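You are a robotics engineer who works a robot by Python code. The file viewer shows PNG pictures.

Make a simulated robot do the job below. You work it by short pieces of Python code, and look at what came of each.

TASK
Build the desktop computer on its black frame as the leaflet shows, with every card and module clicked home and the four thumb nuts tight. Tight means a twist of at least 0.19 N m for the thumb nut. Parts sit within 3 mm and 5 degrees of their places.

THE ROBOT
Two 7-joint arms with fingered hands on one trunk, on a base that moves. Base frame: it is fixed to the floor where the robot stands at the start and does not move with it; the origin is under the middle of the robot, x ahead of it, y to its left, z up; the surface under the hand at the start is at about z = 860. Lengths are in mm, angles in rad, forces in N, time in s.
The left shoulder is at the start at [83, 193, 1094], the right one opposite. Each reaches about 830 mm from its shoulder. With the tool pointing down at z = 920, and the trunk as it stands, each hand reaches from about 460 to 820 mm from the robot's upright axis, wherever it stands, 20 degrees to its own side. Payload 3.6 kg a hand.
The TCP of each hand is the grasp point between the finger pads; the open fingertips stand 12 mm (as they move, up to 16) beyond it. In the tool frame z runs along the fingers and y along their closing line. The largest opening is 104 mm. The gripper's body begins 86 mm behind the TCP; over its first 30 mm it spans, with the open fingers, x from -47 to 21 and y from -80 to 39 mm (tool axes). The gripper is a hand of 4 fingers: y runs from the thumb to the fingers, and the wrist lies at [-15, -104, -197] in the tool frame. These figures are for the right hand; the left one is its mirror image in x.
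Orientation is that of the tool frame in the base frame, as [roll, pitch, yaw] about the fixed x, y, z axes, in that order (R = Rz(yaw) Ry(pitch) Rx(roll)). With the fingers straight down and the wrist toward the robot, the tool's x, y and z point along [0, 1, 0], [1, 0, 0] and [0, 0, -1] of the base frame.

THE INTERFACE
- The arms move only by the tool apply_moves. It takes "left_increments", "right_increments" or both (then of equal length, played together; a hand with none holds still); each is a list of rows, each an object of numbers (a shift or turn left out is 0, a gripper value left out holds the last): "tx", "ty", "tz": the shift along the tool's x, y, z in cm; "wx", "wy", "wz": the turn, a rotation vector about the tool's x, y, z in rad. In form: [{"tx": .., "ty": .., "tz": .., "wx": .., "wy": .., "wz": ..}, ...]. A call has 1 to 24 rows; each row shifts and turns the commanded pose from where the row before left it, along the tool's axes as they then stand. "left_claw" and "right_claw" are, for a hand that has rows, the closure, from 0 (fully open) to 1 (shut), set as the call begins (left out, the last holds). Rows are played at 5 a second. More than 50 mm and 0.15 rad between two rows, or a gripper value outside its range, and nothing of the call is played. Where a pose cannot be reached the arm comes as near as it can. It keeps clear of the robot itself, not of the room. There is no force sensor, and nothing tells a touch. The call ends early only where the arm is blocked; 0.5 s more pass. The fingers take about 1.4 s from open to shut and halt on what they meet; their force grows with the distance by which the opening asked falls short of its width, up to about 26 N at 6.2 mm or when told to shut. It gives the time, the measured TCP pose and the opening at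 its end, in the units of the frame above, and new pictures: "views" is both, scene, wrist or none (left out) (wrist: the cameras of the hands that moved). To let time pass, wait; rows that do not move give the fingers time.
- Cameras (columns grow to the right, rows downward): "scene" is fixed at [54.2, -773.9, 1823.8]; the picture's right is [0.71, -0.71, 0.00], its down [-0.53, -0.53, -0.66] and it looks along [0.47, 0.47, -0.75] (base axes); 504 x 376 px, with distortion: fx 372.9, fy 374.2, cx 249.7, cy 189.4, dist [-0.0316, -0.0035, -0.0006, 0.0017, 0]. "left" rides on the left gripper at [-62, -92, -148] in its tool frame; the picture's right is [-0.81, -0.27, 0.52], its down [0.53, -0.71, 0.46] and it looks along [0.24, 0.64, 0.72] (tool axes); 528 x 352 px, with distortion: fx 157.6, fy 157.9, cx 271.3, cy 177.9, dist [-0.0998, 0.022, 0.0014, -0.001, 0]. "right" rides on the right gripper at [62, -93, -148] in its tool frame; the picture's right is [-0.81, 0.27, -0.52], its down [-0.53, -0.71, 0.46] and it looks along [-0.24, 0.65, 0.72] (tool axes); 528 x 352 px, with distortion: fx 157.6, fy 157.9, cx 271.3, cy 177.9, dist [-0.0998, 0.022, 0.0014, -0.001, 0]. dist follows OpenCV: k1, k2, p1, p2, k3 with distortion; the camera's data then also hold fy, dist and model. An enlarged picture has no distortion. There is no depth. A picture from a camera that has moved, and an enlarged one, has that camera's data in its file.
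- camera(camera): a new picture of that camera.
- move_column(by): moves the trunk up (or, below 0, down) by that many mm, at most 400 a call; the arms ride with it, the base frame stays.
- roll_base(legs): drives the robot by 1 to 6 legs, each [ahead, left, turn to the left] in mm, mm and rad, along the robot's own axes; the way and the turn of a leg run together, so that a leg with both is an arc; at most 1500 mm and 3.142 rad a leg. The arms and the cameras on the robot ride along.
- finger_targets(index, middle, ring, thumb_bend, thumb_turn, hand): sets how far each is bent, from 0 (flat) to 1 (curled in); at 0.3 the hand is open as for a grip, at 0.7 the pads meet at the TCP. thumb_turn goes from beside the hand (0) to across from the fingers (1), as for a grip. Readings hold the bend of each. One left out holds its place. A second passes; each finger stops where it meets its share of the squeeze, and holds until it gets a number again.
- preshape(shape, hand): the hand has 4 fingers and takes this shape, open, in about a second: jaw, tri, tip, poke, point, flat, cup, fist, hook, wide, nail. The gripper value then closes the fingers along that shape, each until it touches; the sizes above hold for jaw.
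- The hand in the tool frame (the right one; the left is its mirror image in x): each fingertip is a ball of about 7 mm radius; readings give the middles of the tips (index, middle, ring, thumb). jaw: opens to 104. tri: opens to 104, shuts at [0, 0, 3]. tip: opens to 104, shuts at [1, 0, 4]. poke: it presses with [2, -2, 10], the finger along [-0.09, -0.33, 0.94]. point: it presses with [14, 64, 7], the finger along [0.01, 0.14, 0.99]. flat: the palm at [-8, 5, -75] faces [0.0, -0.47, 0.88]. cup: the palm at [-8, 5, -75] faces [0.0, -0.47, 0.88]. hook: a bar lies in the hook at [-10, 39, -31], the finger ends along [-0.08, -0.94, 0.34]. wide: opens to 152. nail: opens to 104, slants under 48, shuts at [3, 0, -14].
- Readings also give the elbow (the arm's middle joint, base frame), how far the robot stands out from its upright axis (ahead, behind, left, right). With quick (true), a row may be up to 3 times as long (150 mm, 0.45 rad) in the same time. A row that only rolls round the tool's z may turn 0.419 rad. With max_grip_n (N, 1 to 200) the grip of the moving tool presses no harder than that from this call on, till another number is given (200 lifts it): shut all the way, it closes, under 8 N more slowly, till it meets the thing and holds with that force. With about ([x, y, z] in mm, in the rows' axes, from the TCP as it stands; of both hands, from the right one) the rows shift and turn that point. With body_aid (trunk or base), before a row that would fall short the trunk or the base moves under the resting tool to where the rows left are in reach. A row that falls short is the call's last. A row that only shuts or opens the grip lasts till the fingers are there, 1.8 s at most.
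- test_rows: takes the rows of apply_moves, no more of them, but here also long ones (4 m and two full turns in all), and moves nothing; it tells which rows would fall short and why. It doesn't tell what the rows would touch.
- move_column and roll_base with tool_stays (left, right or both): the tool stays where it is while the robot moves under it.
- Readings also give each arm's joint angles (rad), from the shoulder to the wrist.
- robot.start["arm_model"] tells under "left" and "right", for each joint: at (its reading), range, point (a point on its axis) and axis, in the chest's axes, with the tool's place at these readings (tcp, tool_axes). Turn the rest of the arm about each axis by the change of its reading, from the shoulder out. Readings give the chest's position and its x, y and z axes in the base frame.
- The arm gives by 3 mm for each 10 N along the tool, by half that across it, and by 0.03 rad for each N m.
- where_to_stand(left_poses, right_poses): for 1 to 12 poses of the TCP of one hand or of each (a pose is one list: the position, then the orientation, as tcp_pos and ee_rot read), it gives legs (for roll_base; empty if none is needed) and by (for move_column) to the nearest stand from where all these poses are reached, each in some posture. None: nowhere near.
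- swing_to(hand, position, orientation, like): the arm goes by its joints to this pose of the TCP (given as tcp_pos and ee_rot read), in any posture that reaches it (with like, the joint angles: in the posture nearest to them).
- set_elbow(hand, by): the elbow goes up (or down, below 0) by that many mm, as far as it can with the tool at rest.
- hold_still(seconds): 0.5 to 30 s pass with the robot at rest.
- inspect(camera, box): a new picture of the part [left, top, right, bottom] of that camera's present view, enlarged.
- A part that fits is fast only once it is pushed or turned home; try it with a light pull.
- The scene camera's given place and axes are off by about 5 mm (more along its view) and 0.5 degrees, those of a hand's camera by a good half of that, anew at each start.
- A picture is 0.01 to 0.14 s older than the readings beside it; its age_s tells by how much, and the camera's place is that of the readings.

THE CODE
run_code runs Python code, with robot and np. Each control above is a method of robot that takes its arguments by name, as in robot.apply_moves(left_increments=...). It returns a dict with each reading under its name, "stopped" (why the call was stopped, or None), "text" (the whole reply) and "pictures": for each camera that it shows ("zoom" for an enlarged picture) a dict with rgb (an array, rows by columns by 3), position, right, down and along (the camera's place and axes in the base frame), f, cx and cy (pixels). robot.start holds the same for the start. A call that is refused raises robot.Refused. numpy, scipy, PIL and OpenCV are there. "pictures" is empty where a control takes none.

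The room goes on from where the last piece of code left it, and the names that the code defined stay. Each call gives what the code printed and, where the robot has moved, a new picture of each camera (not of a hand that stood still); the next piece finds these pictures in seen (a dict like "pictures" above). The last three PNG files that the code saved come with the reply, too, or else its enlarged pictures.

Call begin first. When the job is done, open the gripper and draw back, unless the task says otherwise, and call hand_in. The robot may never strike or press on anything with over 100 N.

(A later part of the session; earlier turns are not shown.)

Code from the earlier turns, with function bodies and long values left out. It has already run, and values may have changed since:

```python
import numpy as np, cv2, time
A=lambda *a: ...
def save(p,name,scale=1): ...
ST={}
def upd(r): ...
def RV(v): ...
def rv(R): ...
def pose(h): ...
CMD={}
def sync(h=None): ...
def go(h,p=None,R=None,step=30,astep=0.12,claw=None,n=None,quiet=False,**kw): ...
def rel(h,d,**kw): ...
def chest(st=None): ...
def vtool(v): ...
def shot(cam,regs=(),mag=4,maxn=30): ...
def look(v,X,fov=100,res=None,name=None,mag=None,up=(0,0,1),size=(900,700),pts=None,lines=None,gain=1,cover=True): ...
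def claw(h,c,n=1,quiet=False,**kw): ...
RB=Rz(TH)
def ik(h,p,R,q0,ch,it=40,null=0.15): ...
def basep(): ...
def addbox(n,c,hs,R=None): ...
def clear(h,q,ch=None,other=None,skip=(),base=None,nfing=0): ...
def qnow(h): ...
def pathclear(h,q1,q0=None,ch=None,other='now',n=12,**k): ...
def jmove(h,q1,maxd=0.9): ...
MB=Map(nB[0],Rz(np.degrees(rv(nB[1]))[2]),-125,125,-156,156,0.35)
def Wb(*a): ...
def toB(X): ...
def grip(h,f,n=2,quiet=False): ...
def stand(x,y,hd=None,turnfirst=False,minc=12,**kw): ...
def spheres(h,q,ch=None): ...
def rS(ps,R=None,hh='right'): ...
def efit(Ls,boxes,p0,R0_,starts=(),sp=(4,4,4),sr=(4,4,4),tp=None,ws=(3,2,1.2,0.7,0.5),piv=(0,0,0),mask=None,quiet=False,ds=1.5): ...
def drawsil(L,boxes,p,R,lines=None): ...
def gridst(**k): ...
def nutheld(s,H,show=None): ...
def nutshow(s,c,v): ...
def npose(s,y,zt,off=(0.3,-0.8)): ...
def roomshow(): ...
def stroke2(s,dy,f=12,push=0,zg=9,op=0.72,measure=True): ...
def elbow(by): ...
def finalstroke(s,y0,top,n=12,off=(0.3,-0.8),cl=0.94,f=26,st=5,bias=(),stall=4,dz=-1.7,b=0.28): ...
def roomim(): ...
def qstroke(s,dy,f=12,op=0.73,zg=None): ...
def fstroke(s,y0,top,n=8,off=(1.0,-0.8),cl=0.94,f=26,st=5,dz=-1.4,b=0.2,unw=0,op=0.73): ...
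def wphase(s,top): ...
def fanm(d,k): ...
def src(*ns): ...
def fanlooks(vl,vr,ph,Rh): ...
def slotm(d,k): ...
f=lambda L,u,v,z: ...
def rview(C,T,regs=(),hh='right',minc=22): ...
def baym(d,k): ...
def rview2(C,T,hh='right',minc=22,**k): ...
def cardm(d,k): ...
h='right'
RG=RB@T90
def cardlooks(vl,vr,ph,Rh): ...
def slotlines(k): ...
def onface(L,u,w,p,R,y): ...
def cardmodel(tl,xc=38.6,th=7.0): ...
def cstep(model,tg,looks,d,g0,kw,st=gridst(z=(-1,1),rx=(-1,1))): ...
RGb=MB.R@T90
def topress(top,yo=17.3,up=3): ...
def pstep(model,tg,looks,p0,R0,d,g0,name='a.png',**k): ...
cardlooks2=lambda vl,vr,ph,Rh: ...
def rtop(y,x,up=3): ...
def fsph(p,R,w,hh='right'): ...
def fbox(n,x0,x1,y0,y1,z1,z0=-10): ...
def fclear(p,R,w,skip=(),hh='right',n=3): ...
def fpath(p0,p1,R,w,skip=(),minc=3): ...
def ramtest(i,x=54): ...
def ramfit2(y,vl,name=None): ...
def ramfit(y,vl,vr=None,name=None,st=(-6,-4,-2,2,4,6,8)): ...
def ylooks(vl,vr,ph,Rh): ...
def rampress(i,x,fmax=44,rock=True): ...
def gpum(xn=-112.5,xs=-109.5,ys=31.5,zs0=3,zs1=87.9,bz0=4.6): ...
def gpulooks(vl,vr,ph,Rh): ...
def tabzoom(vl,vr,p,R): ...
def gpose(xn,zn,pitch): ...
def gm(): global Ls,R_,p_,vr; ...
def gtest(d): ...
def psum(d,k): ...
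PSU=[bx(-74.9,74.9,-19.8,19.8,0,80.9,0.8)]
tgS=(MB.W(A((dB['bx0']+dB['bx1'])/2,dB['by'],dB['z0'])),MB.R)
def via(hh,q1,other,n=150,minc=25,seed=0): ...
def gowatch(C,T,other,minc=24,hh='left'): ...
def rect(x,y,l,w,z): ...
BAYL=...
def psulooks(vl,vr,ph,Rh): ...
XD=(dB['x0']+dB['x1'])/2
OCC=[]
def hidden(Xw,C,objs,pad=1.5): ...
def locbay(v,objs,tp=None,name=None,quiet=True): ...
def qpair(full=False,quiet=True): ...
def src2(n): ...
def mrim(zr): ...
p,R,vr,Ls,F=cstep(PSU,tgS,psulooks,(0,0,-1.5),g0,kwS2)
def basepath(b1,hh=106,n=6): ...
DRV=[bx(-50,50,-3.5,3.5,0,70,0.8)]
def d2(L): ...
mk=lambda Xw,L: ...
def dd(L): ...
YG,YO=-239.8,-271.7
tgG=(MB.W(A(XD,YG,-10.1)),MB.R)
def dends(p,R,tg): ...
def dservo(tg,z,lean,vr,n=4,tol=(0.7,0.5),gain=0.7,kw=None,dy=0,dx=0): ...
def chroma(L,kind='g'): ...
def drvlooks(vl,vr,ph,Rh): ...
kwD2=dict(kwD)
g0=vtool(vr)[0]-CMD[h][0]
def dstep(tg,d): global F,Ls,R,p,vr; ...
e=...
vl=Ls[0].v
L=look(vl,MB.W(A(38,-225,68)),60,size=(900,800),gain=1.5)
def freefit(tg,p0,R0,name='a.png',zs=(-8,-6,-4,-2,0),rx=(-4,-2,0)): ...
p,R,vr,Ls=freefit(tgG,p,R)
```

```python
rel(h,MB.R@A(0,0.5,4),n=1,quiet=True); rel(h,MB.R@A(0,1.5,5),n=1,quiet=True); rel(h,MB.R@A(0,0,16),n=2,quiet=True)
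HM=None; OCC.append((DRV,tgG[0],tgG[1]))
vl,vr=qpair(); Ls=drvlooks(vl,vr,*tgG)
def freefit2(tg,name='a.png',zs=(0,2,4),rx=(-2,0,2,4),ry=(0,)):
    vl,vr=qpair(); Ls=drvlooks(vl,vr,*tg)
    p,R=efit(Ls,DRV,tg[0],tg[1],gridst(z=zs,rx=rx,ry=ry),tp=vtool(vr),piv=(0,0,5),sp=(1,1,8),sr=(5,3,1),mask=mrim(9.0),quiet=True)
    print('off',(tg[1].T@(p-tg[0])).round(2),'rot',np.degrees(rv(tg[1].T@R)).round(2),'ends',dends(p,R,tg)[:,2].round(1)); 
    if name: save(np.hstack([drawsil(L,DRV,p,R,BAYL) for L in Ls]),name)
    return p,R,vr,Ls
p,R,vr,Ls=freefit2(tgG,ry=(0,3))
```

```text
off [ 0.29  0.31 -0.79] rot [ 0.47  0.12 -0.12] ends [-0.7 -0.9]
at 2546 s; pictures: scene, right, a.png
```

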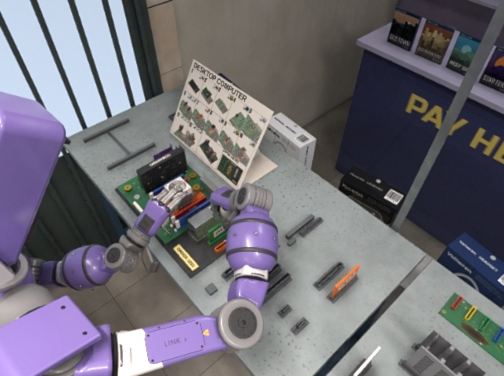

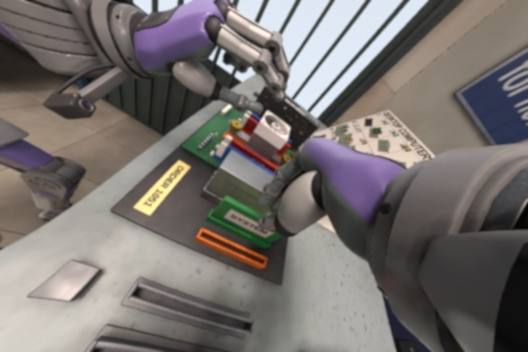

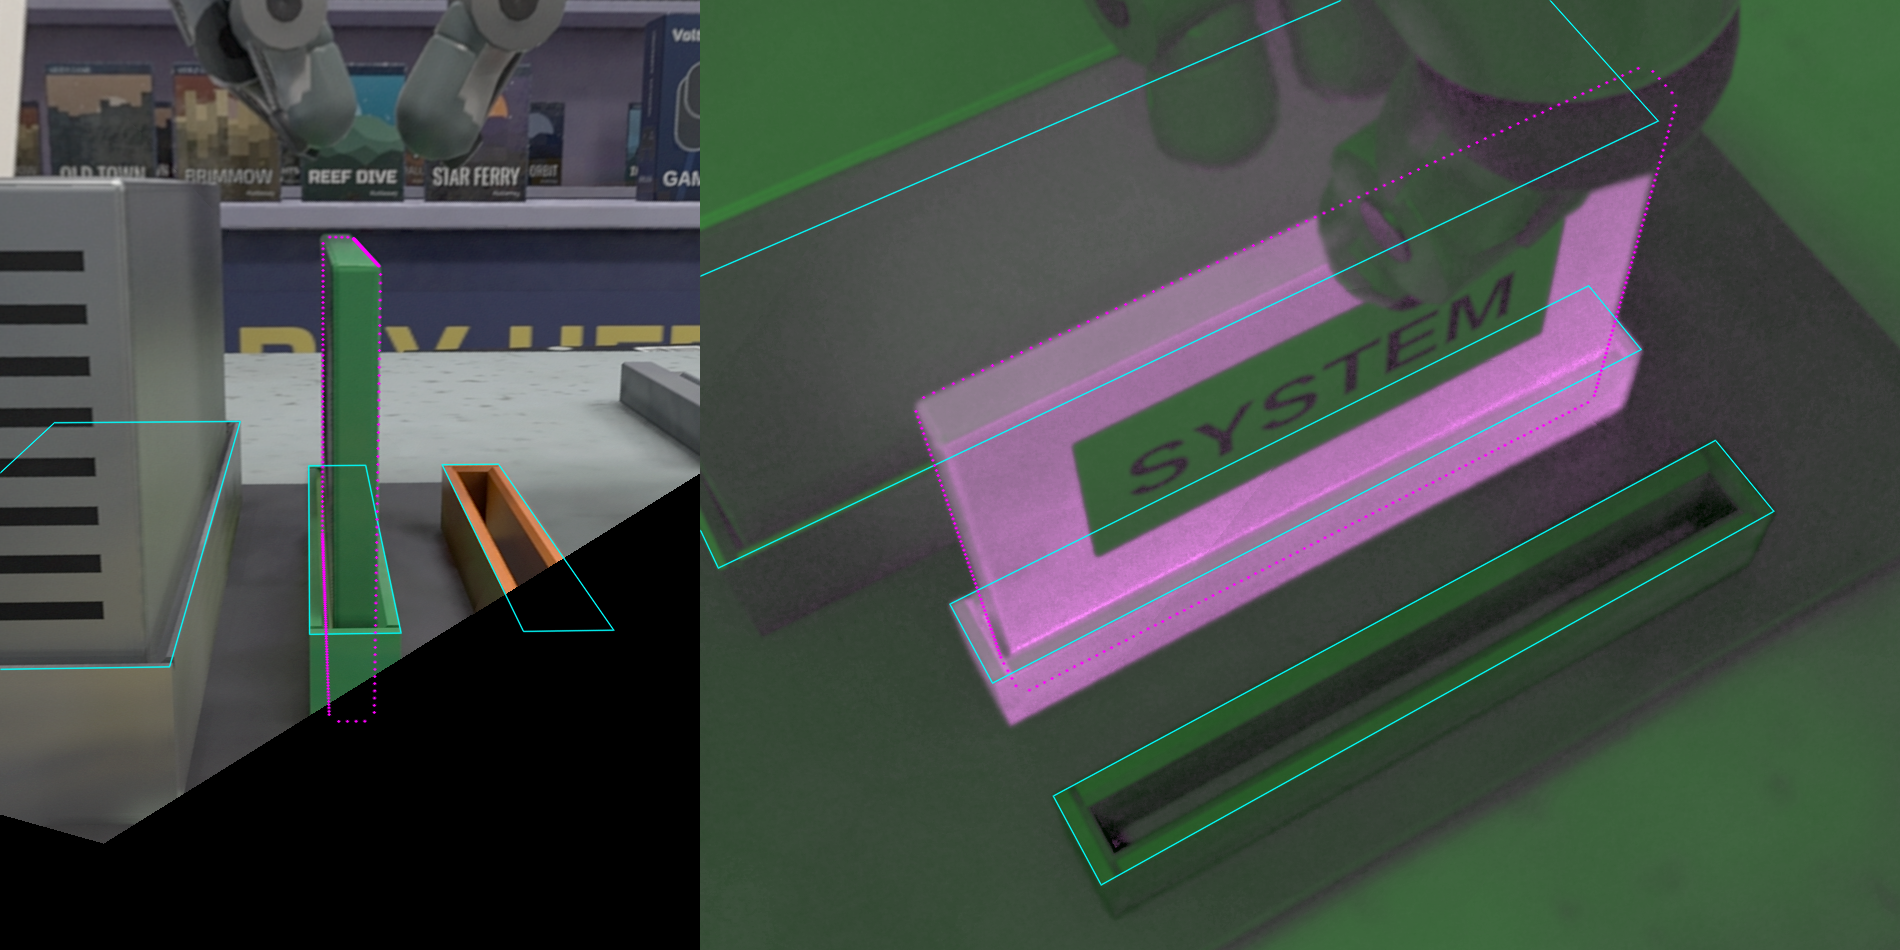

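```python
pG=p.copy()
go(h,MB.W(A(XD,YG-12,102))+(CMD[h][0]-pose(h)[0]),RGb,step=8,astep=0.04,quiet=True)
robot.preshape(shape='tip',hand='right'); sync(); claw(h,0.86,n=2)
vl,vr=qpair(); pt,Rt=vtool(vr); print((MB.R.T@(pt-MB.p)).round(1),np.degrees(rv(Rt@RGb.T)).round(2))
go(h,CMD[h][0]+MB.W(A(XD,YG,76))-pt,None,step=8,quiet=True)
vl,vr=qpair(); pt,Rt=vtool(vr); print((MB.R.T@(pt-MB.p)).round(1),np.degrees(rv(Rt@RGb.T)).round(2))
L=look(vl,MB.W(A(30,-230,85)),110,size=(1000,1000),gain=1.5)
lines=[(A([MB.W(A(x,-211.7,z)) for z in (50,130)]),(255,255,0)) for x in (29,47)]+[(A([MB.W(A(29,y,z)) for y in (-211.7,-216)]),(255,0,0)) for z in (71,94)]
save(drawsil(L,DRV,pG,tgG[1],lines),'b.png')
```

```text
right claw 0.86 w 13.1 [[0.2, 14.4, 4.5], [-8.3, -4.4, -46.9], [-25.0, -6.8, -54.4], [0.2, -14.7, 3.0]] [0.64, 0.93, 0.95, 0.64, 1.0] 
[  30.2 -251.7  102.5] [-0.12 -0.06 -0.22]
[  29.3 -238.8   75.9] [-0.09  0.01 -0.17]
at 2552 s; pictures: scene, right, b.png
```

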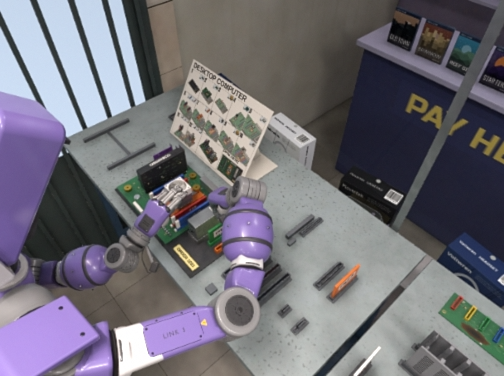

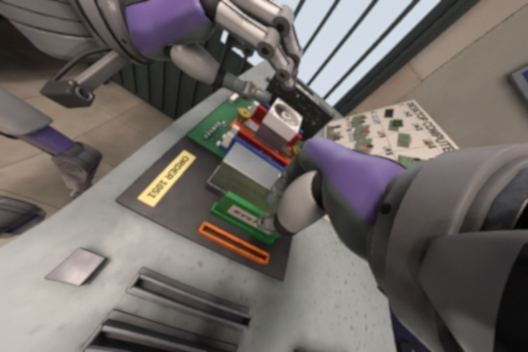

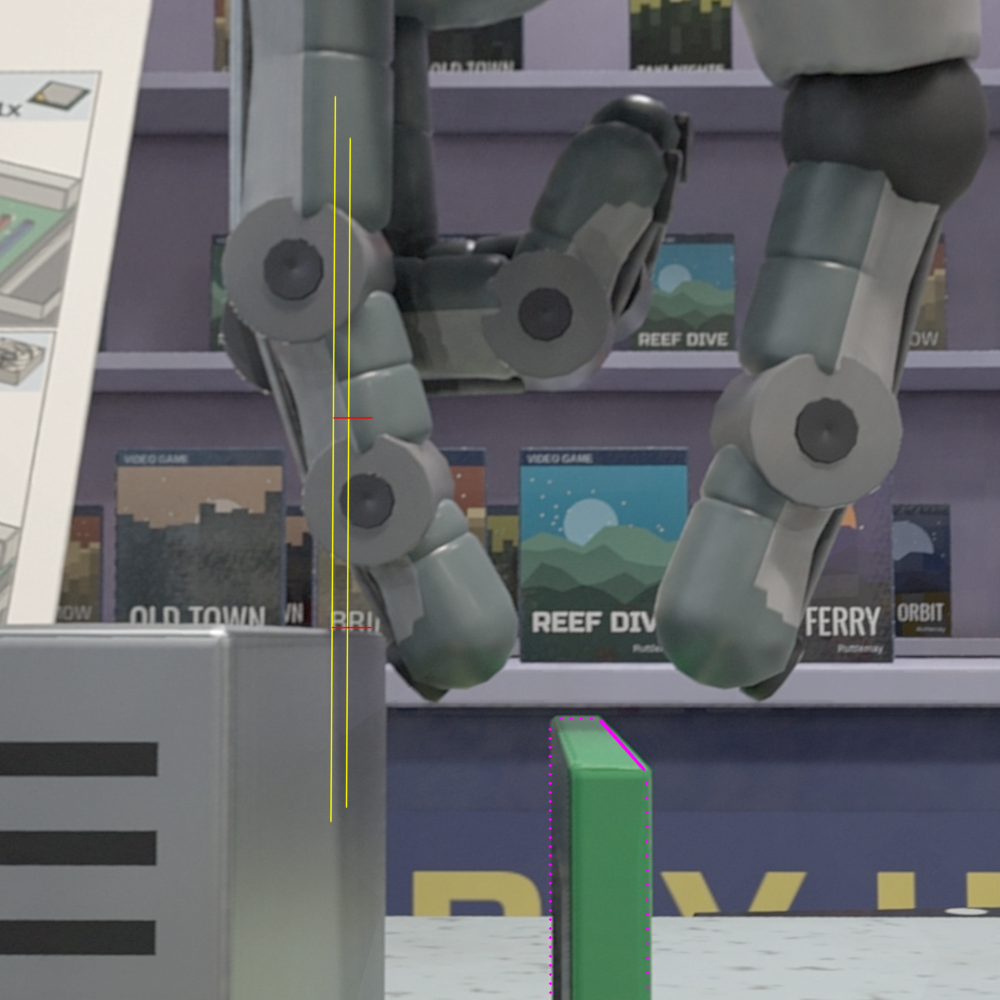

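```python
claw(h,0.9,n=2)
R6=RV(MB.R@A(np.radians(6),0,0))@RGb
def tto(P,Rw=None,step=4):
    global vl,vr
    pt,Rt=vtool(vr); go(h,CMD[h][0]+MB.W(A(*P))-pt,None if Rw is None else Rw@Rt.T@CMD[h][1],step=step,astep=0.04,quiet=True)
    vl,vr=qpair(); pt,Rt=vtool(vr); print('tcp',(MB.R.T@(pt-MB.p)).round(1),np.degrees(rv(Rt@RGb.T)).round(2),'give',(pt-CMD[h][0]).round(1))
tto((XD,YG-1.6,71),R6); tto((XD,YG-1.6,64))
def endpic(name='b.png',zc=70):
    L=look(vl,MB.W(A(30,-232,zc)),80,size=(900,800),gain=1.5)
    save(drawsil(L,DRV,pG,tgG[1],[(A([MB.W(A(x,-211.7,z)) for z in (50,71)]),(255,255,0)) for x in (22,36)]),name)
endpic()
```

```text
right claw 0.9 w 10.0 [[1.2, 12.4, 3.4], [-8.3, -4.4, -46.9], [-25.0, -6.8, -54.4], [-0.2, -12.7, 3.5]] [0.65, 0.93, 0.95, 0.66, 1.0] 
tcp [  29.7 -242.4   71. ] [ 5.83 -0.5  -0.2 ] give [-0.1 -0.5 -0.5]
tcp [  29.6 -240.5   63.3] [ 5.74 -0.47 -0.17] give [ 0.   0.4 -1.2]
at 2555 s; pictures: scene, right, b.png
```

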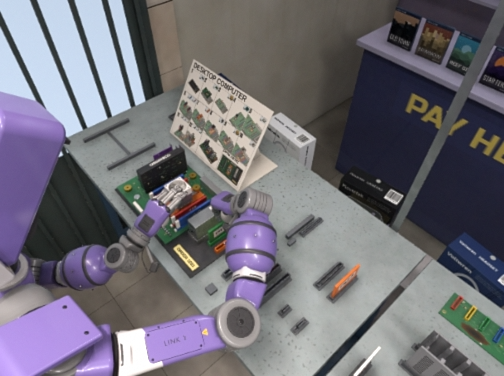

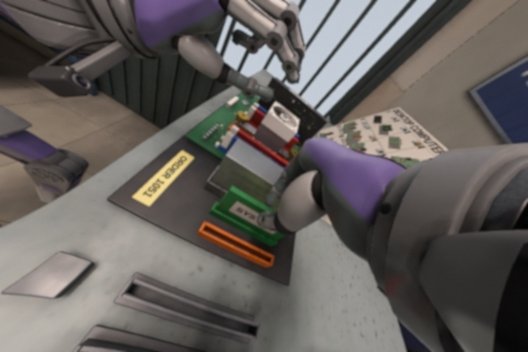

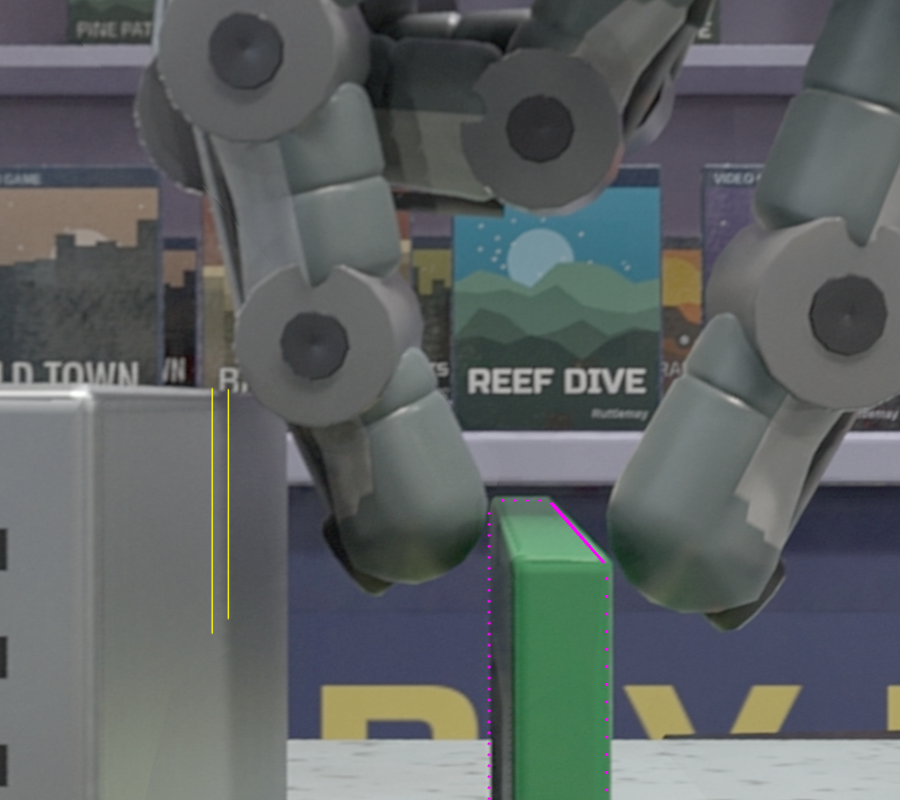

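```python
tto((XD,YG-1.3,55.3))
grip(h,20,n=3)
vl,vr=qpair(); g0=vtool(vr)[0]-CMD[h][0]
def dpress(tg,d,name=None):
    global p,R,vr,Ls,F,vl
    rel(h,MB.R@A(*d),n=1,quiet=True); vl,vr=qpair(); Ls=drvlooks(vl,vr,*tg)
    p,R=efit(Ls,DRV,tg[0],tg[1],gridst(z=(-1,1,3),rx=(-2,0,2)),tp=vtool(vr),piv=(0,0,5),sp=(1,1,4),sr=(4,2,1),mask=mrim(9.0),quiet=True)
    F=(vtool(vr)[0]-CMD[h][0]-g0)/0.3
    print('off',(tg[1].T@(p-tg[0])).round(2),'rot',np.degrees(rv(tg[1].T@R)).round(2),'F',F.round(1),'tcp',(MB.R.T@(vtool(vr)[0]-MB.p)).round(1),'w',ST[h+'_width']); F=F[2]
    if name: save(np.hstack([drawsil(L,DRV,p,R,BAYL) for L in Ls]),name)
for i in range(4):
    dpress(tgG,(0,-0.35,-2))
    if F>20: break
endpic()
```

```text
tcp [  29.5 -241.6   55.7] [ 5.75 -0.42 -0.25] give [-0.1 -0.2 -0.8]
right claw 1.0 w 2.9 [[1.1, 7.7, 3.8], [-8.1, -2.8, -58.5], [-25.4, -5.6, -65.2], [1.0, -7.7, 1.9]] [0.69, 1.0, 1.0, 0.69, 1.0] 
off [ 0.13  0.37 -0.83] rot [ 1.58  0.06 -0.06] F [0.2 1.5 3.6] tcp [  29.6 -241.3   54.8] w 2.9
off [ 0.01  0.24 -0.97] rot [ 0.18 -0.05 -0.14] F [-0.8  6.5  8.7] tcp [  29.2 -240.2   54.3] w 2.9
off [ 0.1   0.26 -0.99] rot [ 0.22 -0.05 -0.13] F [-1.1  7.4 14.3] tcp [  29.1 -240.3   54. ] w 2.9
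off [ 0.1   0.24 -0.95] rot [ 0.28 -0.02 -0.11] F [-0.5  7.6 20.5] tcp [  29.3 -240.5   53.9] w 3.2
at 2560 s; pictures: scene, right, b.png
```

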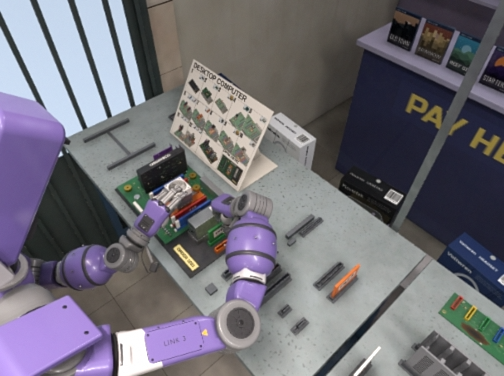

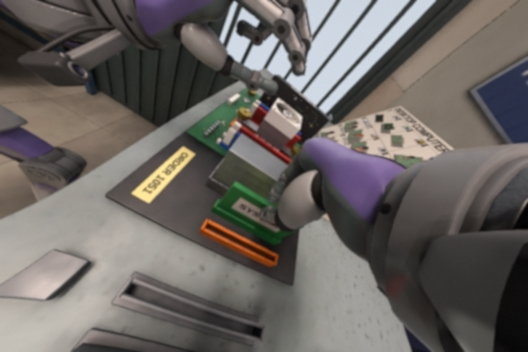

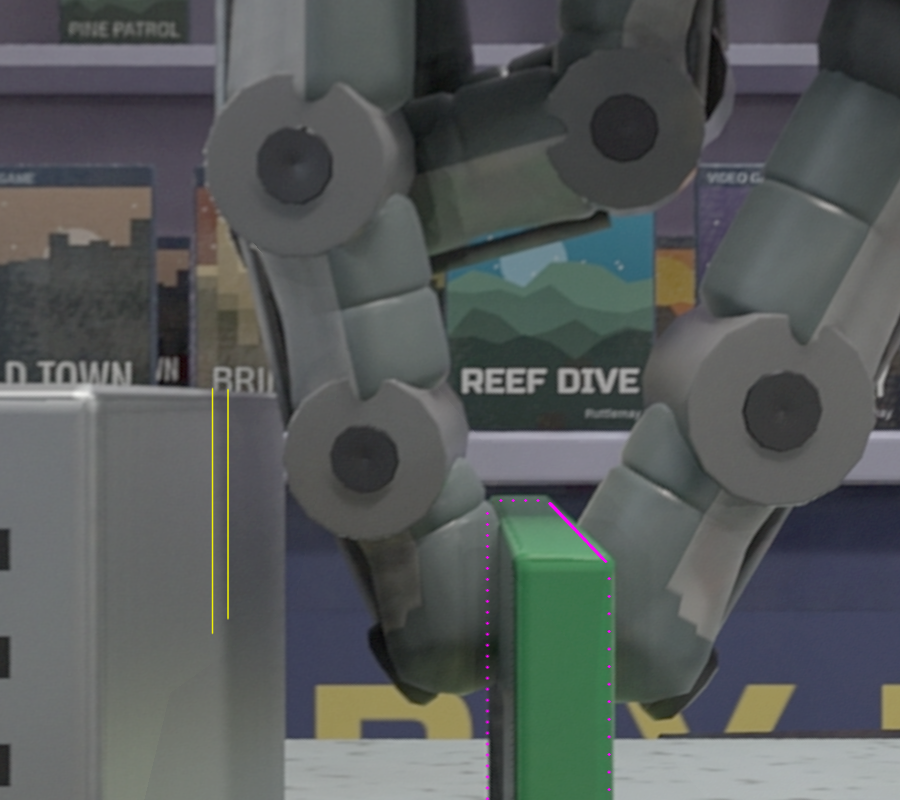

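```python
for i in range(2): dpress(tgG,(0,-0.5,-2))
print('pull')
dpress(tgG,(0,2.0,9.5))
for i in range(4):
    dpress(tgG,(0,0.2,1.5))
    if F<-8 or (tgG[1].T@(p-tgG[0]))[2]>0.6: break
endpic()
```

```text
off [ 0.03  0.29 -0.45] rot [ 0.48 -0.13 -0.12] F [-0.6  8.7 26.8] tcp [  29.2 -240.7   53.8] w 3.0
off [ 0.01  0.23 -0.64] rot [ 0.36 -0.   -0.08] F [-0.3 10.  32.4] tcp [  29.3 -240.8   53.4] w 3.5
pull
off [-0.01  0.28 -0.53] rot [ 0.46 -0.01 -0.11] F [-1.1  3.5  4.8] tcp [  29.2 -240.8   54.7] w 3.4
off [ 0.02  0.27 -0.56] rot [ 0.42 -0.05 -0.07] F [-1.3  3.2  0.4] tcp [  29.1 -240.7   54.9] w 3.1
off [ 0.02  0.19 -0.73] rot [ 0.27 -0.03 -0.09] F [-0.9  3.2 -4.4] tcp [  29.2 -240.5   54.9] w 3.1
off [ 0.09  0.19 -0.87] rot [ 0.31 -0.04 -0.1 ] F [ -1.1   3.3 -10.3] tcp [  29.2 -240.2   54.6] w 3.1
at 2563 s; pictures: scene, b.png
```

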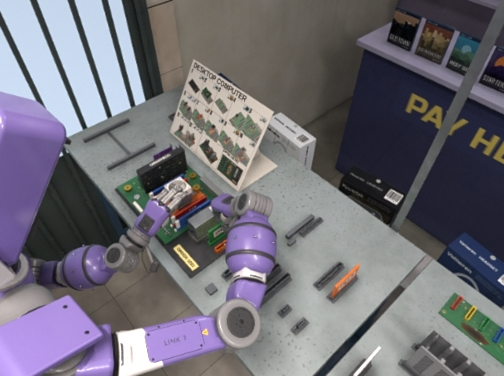

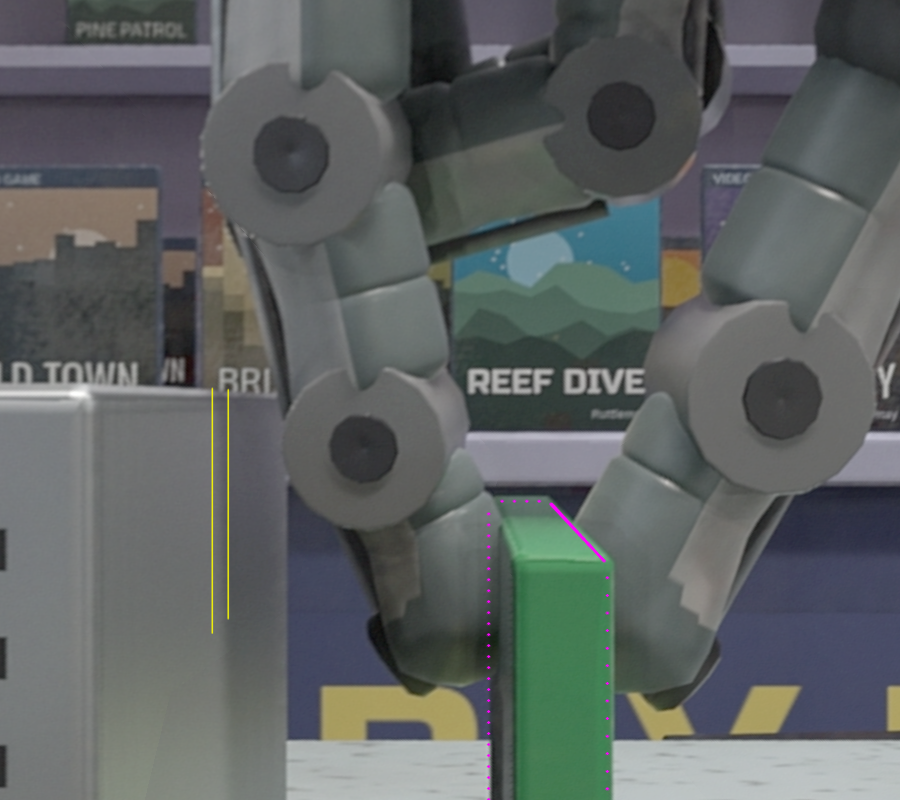

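```python
dpress(tgG,(0,-0.7,-3))
claw(h,0.91,n=3)
vl,vr=qpair(); tto((XD,YG-1.4,66)); tto((XD,YG-1.4,88),RGb,step=8)
p,R,vr,Ls=freefit2(tgG,zs=(-1,0,1),rx=(-1,1))
fbox('gdrv',XD-50,XD+50,YG-3.5,YG+3.5,60); addbox('gdrv',tgG[0]+A(0,0,35),(51,4,35))
```

```text
off [ 0.08  0.27 -0.71] rot [ 0.47 -0.02 -0.07] F [-1.2  5.5 -0.7] tcp [  29.1 -240.3   54.5] w 3.1
right claw 0.91 w 8.1 [[1.7, 10.6, 4.1], [-8.4, -1.8, -58.8], [-25.4, -4.6, -65.2], [0.7, -11.3, 1.4]] [0.65, 1.0, 1.0, 0.66, 1.0] 
tcp [  29.8 -241.3   65.8] [ 5.74 -0.44 -0.18] give [-1.1  0.6 -1.3]
tcp [  30.2 -242.9   87.4] [0.35 0.27 0.14] give [-0.6 -1.1 -1.9]
off [ 0.27  0.29 -0.6 ] rot [ 0.48 -0.24 -0.05] ends [-0.8 -0.4]
at 2567 s; pictures: scene, right, a.png
```

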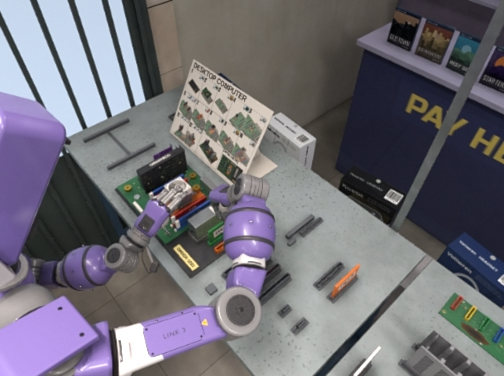

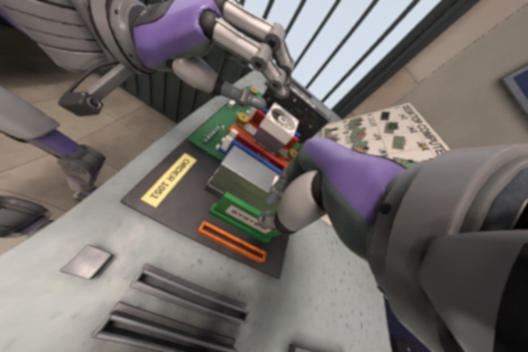

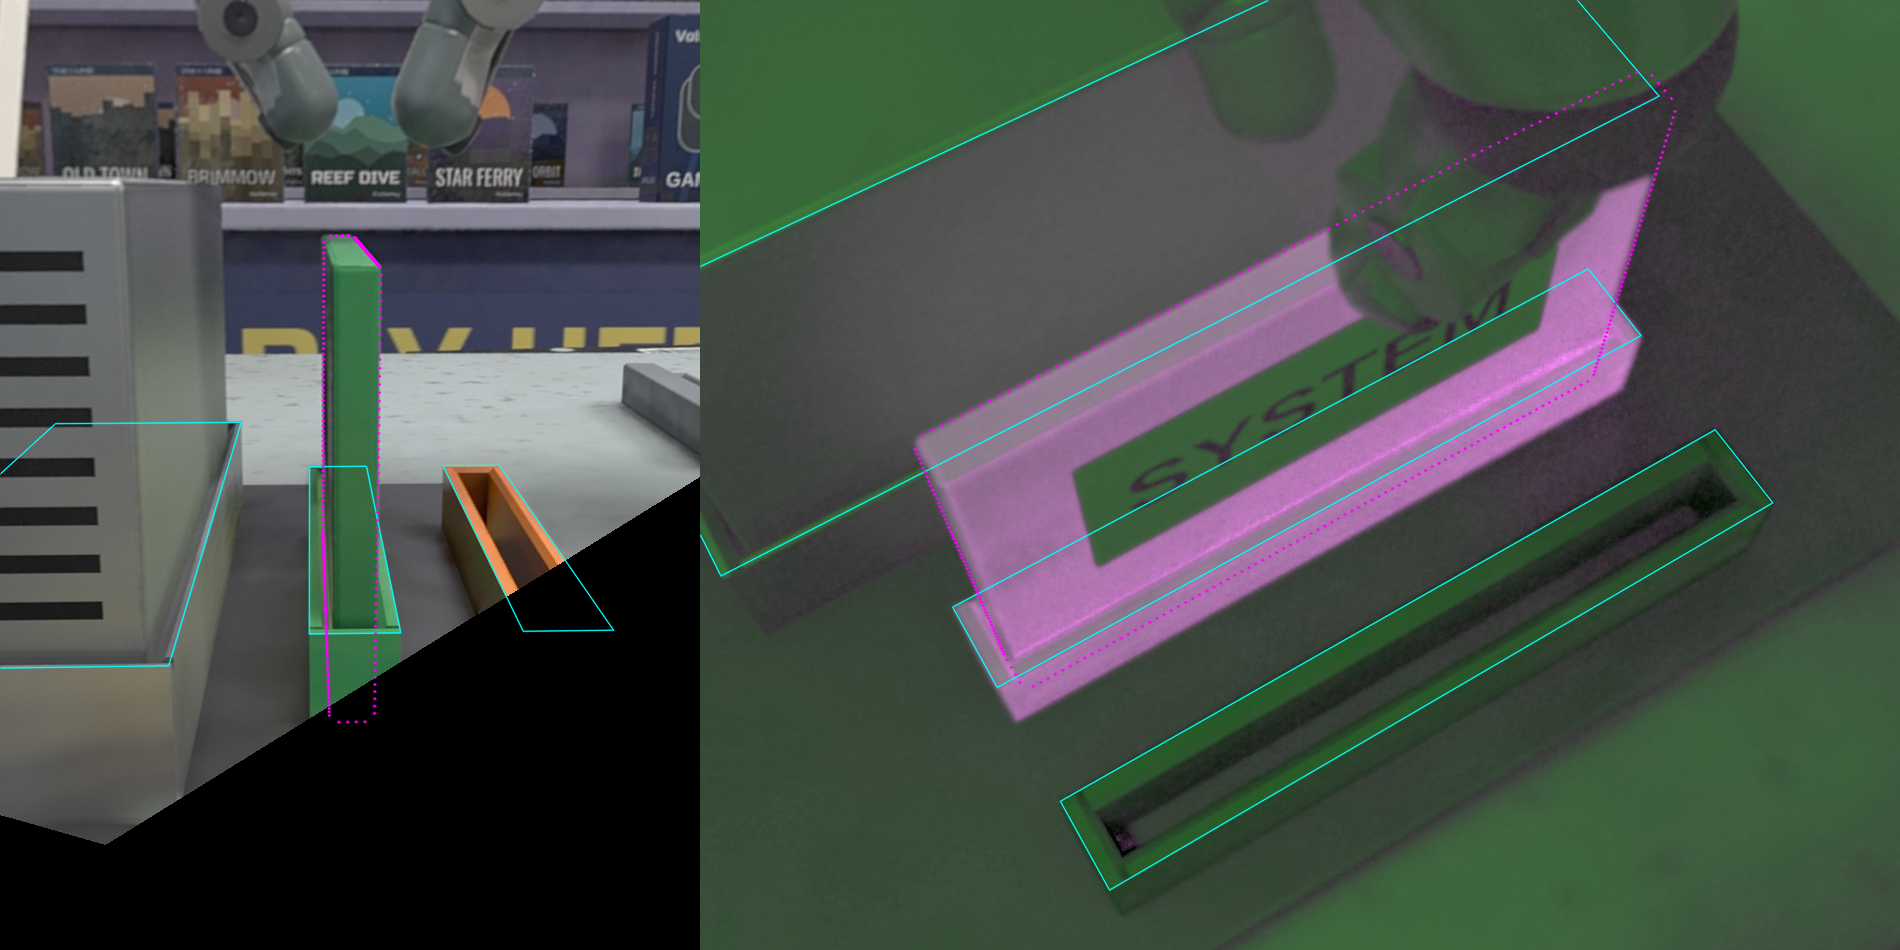

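```python
oL=[spheres('left',qnow('left'))]
for z in (100,82,66):
    P=MB.W(A(29.3,-191.7,z)); q=ik('right',P,RGb,qnow('right'),chest())[0]
    print(z,clear('right',q,chest(),oL,skip=('low','psuin','gdrv')),fclear(P,RGb,47 if z<80 else 0,n=3))
```

```text
100 (np.float64(34.778193302206745), 'other') [(17.2, 'psu'), (44.5, 'gdrv'), (64.9, 'ram3')]
82 (np.float64(33.6572263241017), 'other') [(-0.8, 'psu'), (33.9, 'gdrv'), (52.4, 'ram3')]
66 (np.float64(23.51834898017585), 'ramR') [(2.5, 'psu'), (6.3, 'gdrv'), (24.1, 'ram3')]
at 2567 s; pictures: none, as the robot has not moved
```

```python
tto((XD,YG,97),RGb,step=8); grip(h,20,n=2,quiet=True)
tto((29.3,-191.7,97),RGb,step=12); tto((29.3,-191.7,84.5),None,step=5)
g0=vtool(vr)[0]-CMD[h][0]
def ppress(d,name=None):
    global p,R,vr,Ls,F,vl
    rel(h,MB.R@A(*d),n=1,quiet=True); vl,vr=qpair(); Ls=psulooks(vl,vr,*tgS)
    p,R=efit(Ls,PSU,tgS[0],tgS[1],gridst(z=(0,2),y=(-0.7,0.7)),tp=vtool(vr),piv=(0,0,40),sp=(1.5,1.5,3),sr=(1,1,1),mask=mrim(13),quiet=True)
    F=(vtool(vr)[0]-CMD[h][0]-g0)/0.3
    print('off',(tgS[1].T@(p-tgS[0])).round(2),'rot',np.degrees(rv(tgS[1].T@R)).round(2),'F',F.round(1),'tcp',(MB.R.T@(vtool(vr)[0]-MB.p)).round(1),'w',ST[h+'_width']); F=F[2]
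    if name: save(np.hstack([drawsil(L,PSU,p,R,BAYL) for L in Ls]),name)
tot=0
for i in range(8):
    ppress((0,-0.3,-2.5),'a.png'); tot+=2.5
    if F>32: break
```

```text
tcp [  29.6 -239.    98.4] [-0.05 -0.06  0.19] give [-0.4 -0.3 -0.5]
tcp [  29.4 -191.6   96.7] [-0.06  0.07  0.15] give [-0.3 -0.2 -0.8]
tcp [  29.1 -192.1   84.8] [-0.05 -0.11  0.13] give [-0.5 -0.6 -0.5]
off [ 0.36 -0.29  0.73] rot [ 0.08  0.06 -0.16] F [0.4 2.1 4.7] tcp [  29.2 -191.8   83.7] w 0.2
off [ 0.79 -0.5   0.44] rot [-0.31 -0.2  -0.21] F [ 0.8  3.9 12.5] tcp [  29.3 -191.6   83.6] w 0.2
off [ 0.3  -0.36  0.78] rot [ 0.01  0.04 -0.13] F [ 0.6  6.7 20.5] tcp [  29.2 -191.    83.5] w 0.2
off [ 0.86 -0.48  0.51] rot [-0.3  -0.26 -0.23] F [ 1.2  7.4 28.9] tcp [  29.3 -191.1   83.5] w 0.2
off [ 0.85 -0.4   0.29] rot [-0.22 -0.2  -0.19] F [ 1.6  8.5 36.2] tcp [  29.4 -191.    83.2] w 0.2
at 2574 s; pictures: scene, right, a.png
```

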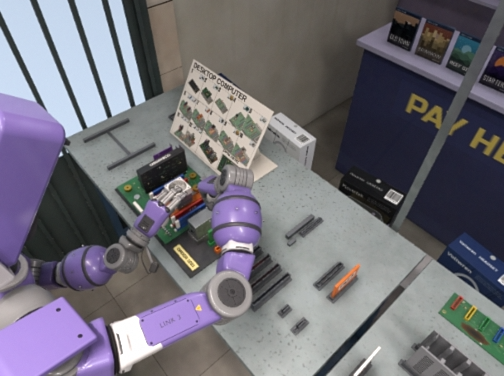

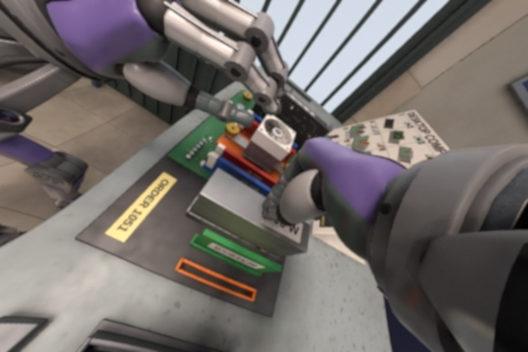

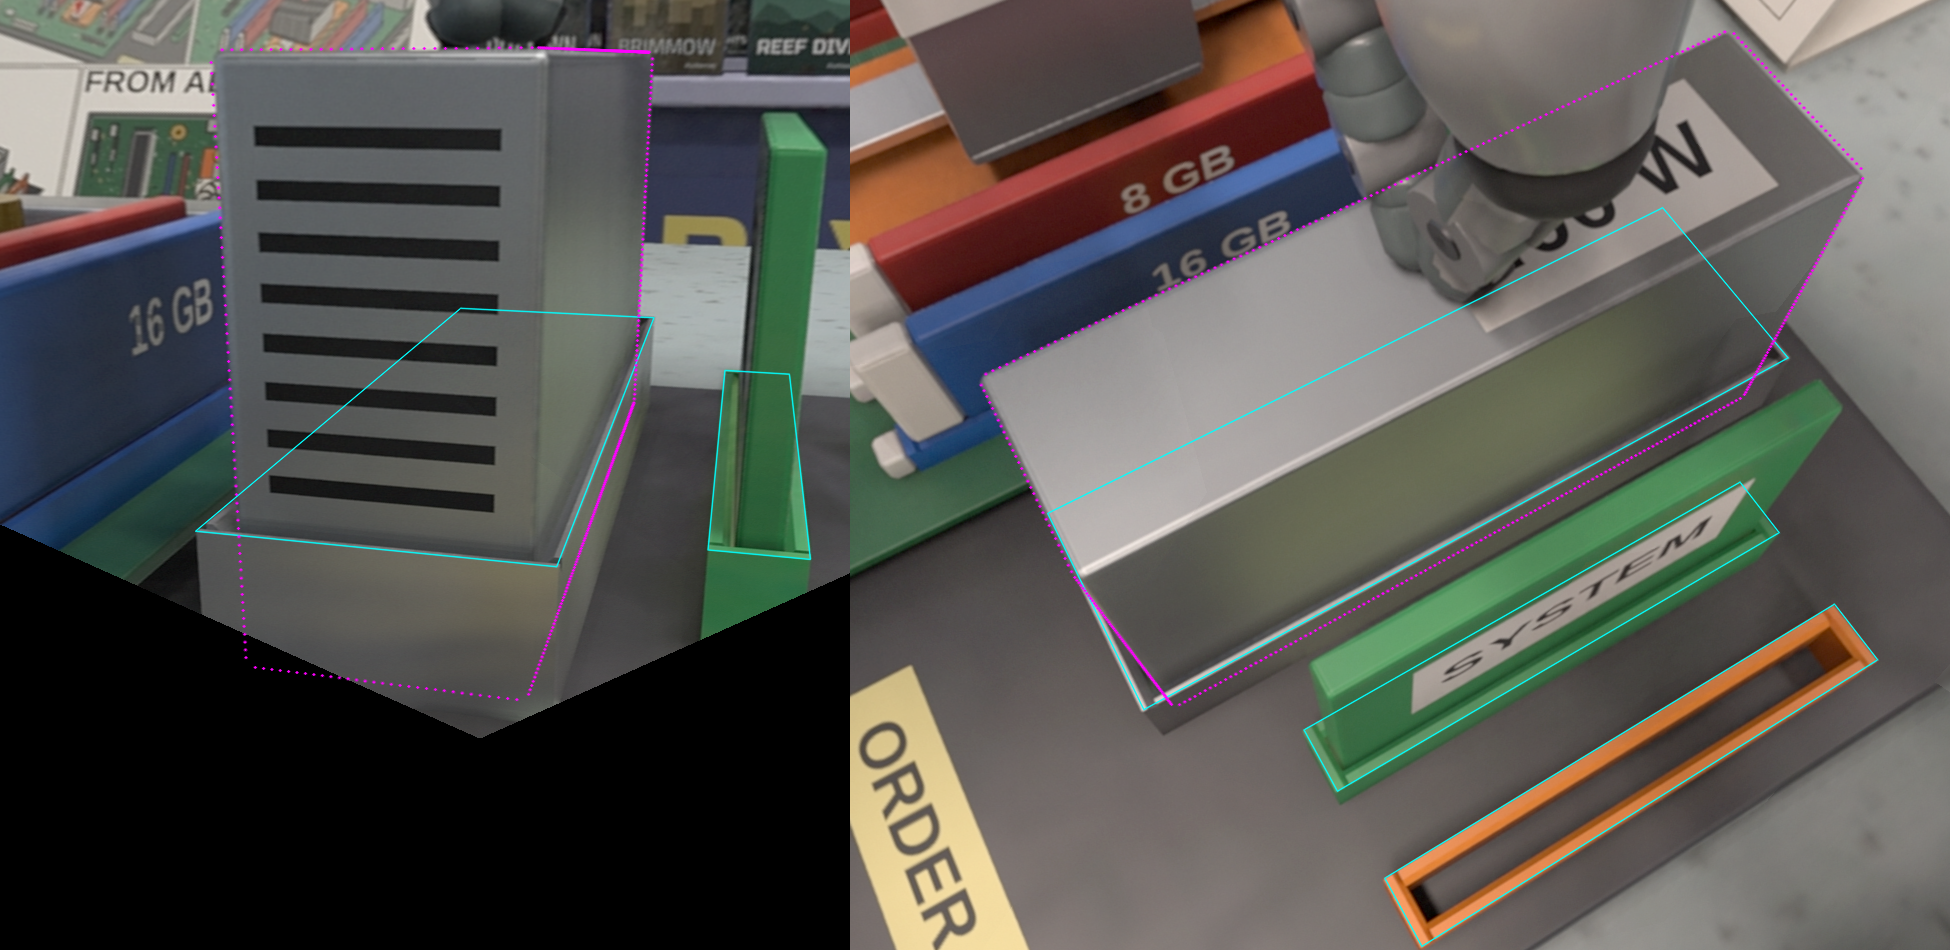

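```python
rel(h,MB.R@A(0,1.5,12),n=2,quiet=True); rel(h,MB.R@A(0,-10,14),step=8,quiet=True)
go(h,MB.W(A(45,-330,135)),RGb,step=20,quiet=True); sync()
robot.preshape(shape='tip',hand='right'); sync(); claw(h,0.74,n=1,quiet=True)
print(basepath((0,-350,2)))
```

```text
[[(50, 'psuin'), (87, 'gdrv')], [(36, 'low'), (102, 'gdrv')], [(28, 'low'), (104, 'low')], [(24, 'low'), (104, 'low')], [(13, 'low'), (104, 'low')], [(4, 'low'), (92, 'drives')]]
at 2580 s; pictures: scene, right
```

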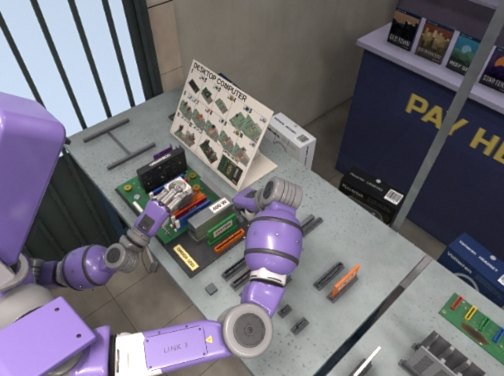

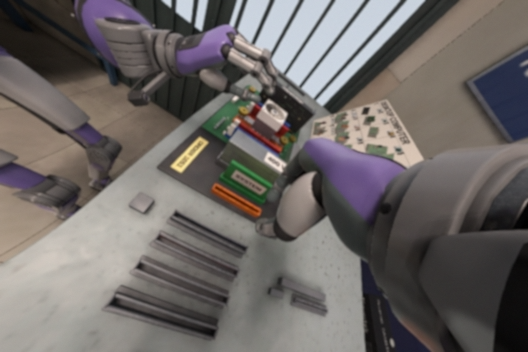

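```python
pl,Rl=pose('left'); PLW=(pl.copy(),Rl.copy())
q,m,_=ik('left',pl+A(0,0,80),Rl,qnow('left'),chest()); print(m,pathclear('left',q,qnow('left'),chest(),rS([CMD[h][0]],CMD[h][1])))
assert m>0.05 and jmove('left',q); sync()
o=basepath((0,-350,2)); print(o)
if min(min(a[0],b[0]) for a,b in o)>30: stand(0,-350,2); sync(); print(basep(),pose('right')[0])
```

```text
0.2610929946526883 (np.float64(56.271571635991435), 'psuin')
l t2582 p [ 391.7 -163.8 1111.7] err [-0.4  0.8 -0.3] [ 0.2  0.  -0.1] w 28.3 q [ 1.4   0.58 -1.52  2.25 -1.02 -1.59  1.11] 
[[(113, 'body'), (87, 'gdrv')], [(104, 'low'), (102, 'gdrv')], [(89, 'low'), (104, 'low')], [(77, 'low'), (104, 'low')], [(61, 'gpu'), (104, 'low')], [(43, 'gpu'), (92, 'drives')]]
base [  -0.    -343.6      1.776] t 2584.3 out [632.0, 260.0, 397.0, 438.0] 
[  -0.    -343.6      1.776] [ 582.  -472.7 1014.3]
at 2584 s; pictures: scene, right, left
```

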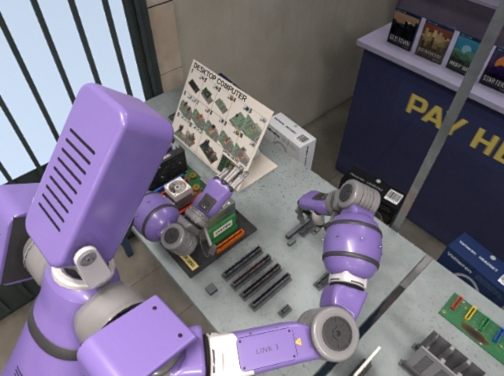

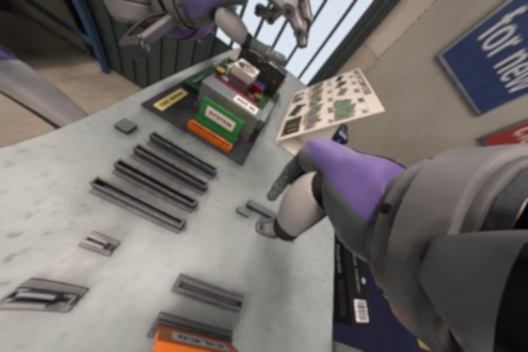

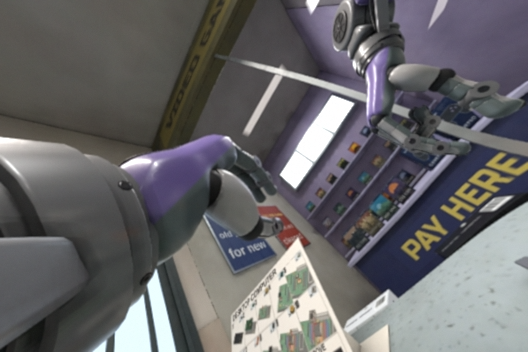

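```python
KIND='o'
po=Wb(620,-584.2,863)
for P in (po+A(0,0,150),po+A(0,0,92)):
    q=ik('right',P,RG,qnow('right'),chest()); print(q[1],clear('right',q[0],chest(),skip=('low','drives')))
go(h,po+A(-10,10,150),RG,step=25,quiet=True); va=shot('right'); La=look(va,po+A(0,0,35),170,size=(1000,900),gain=1.3)
go(h,po+A(0,0,92),RG,step=15,quiet=True); vb=shot('right'); Lb=look(vb,po+A(0,0,35),170,size=(1000,900),gain=1.3)
p,R=efit([La,Lb],DRV,po,RB,gridst(y=(-1.5,0,1.5),x=(-1.2,1.2)),tp=vtool(vb),piv=(0,0,60),sp=(4,4,1),sr=(1,0.5,1.5),mask=mk)
print(A(toB(p+R@A(0,0,70))).round(1),np.degrees(rv(RB.T@R)).round(2))
pt,Rt=vtool(vb); print('tool',A(toB(pt)).round(1),np.degrees(rv(Rt@RG.T)).round(2))
save(np.hstack([drawsil(La,DRV,p,R),drawsil(Lb,DRV,p,R)]),'a.png'); po,Ro=p,R
```

```text
0.4745900146660471 (np.float64(104.56071890807814), 'cage')
0.5372285545461919 (np.float64(66.46036284201057), 'cage')
efit [np.float64(0.2), np.float64(0.7)] [ 0.76  1.15  0.03 -0.01 -0.02  0.14] others [np.float64(0.45), np.float64(0.45), np.float64(0.45), np.float64(0.44), np.float64(0.44), np.float64(0.42)]
[ 620.8 -583.   933. ] [-0.01 -0.02  0.14]
tool [ 619.9 -583.8  956.3] [-0.03  0.2  -0.09]
at 2587 s; pictures: scene, right, a.png
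```

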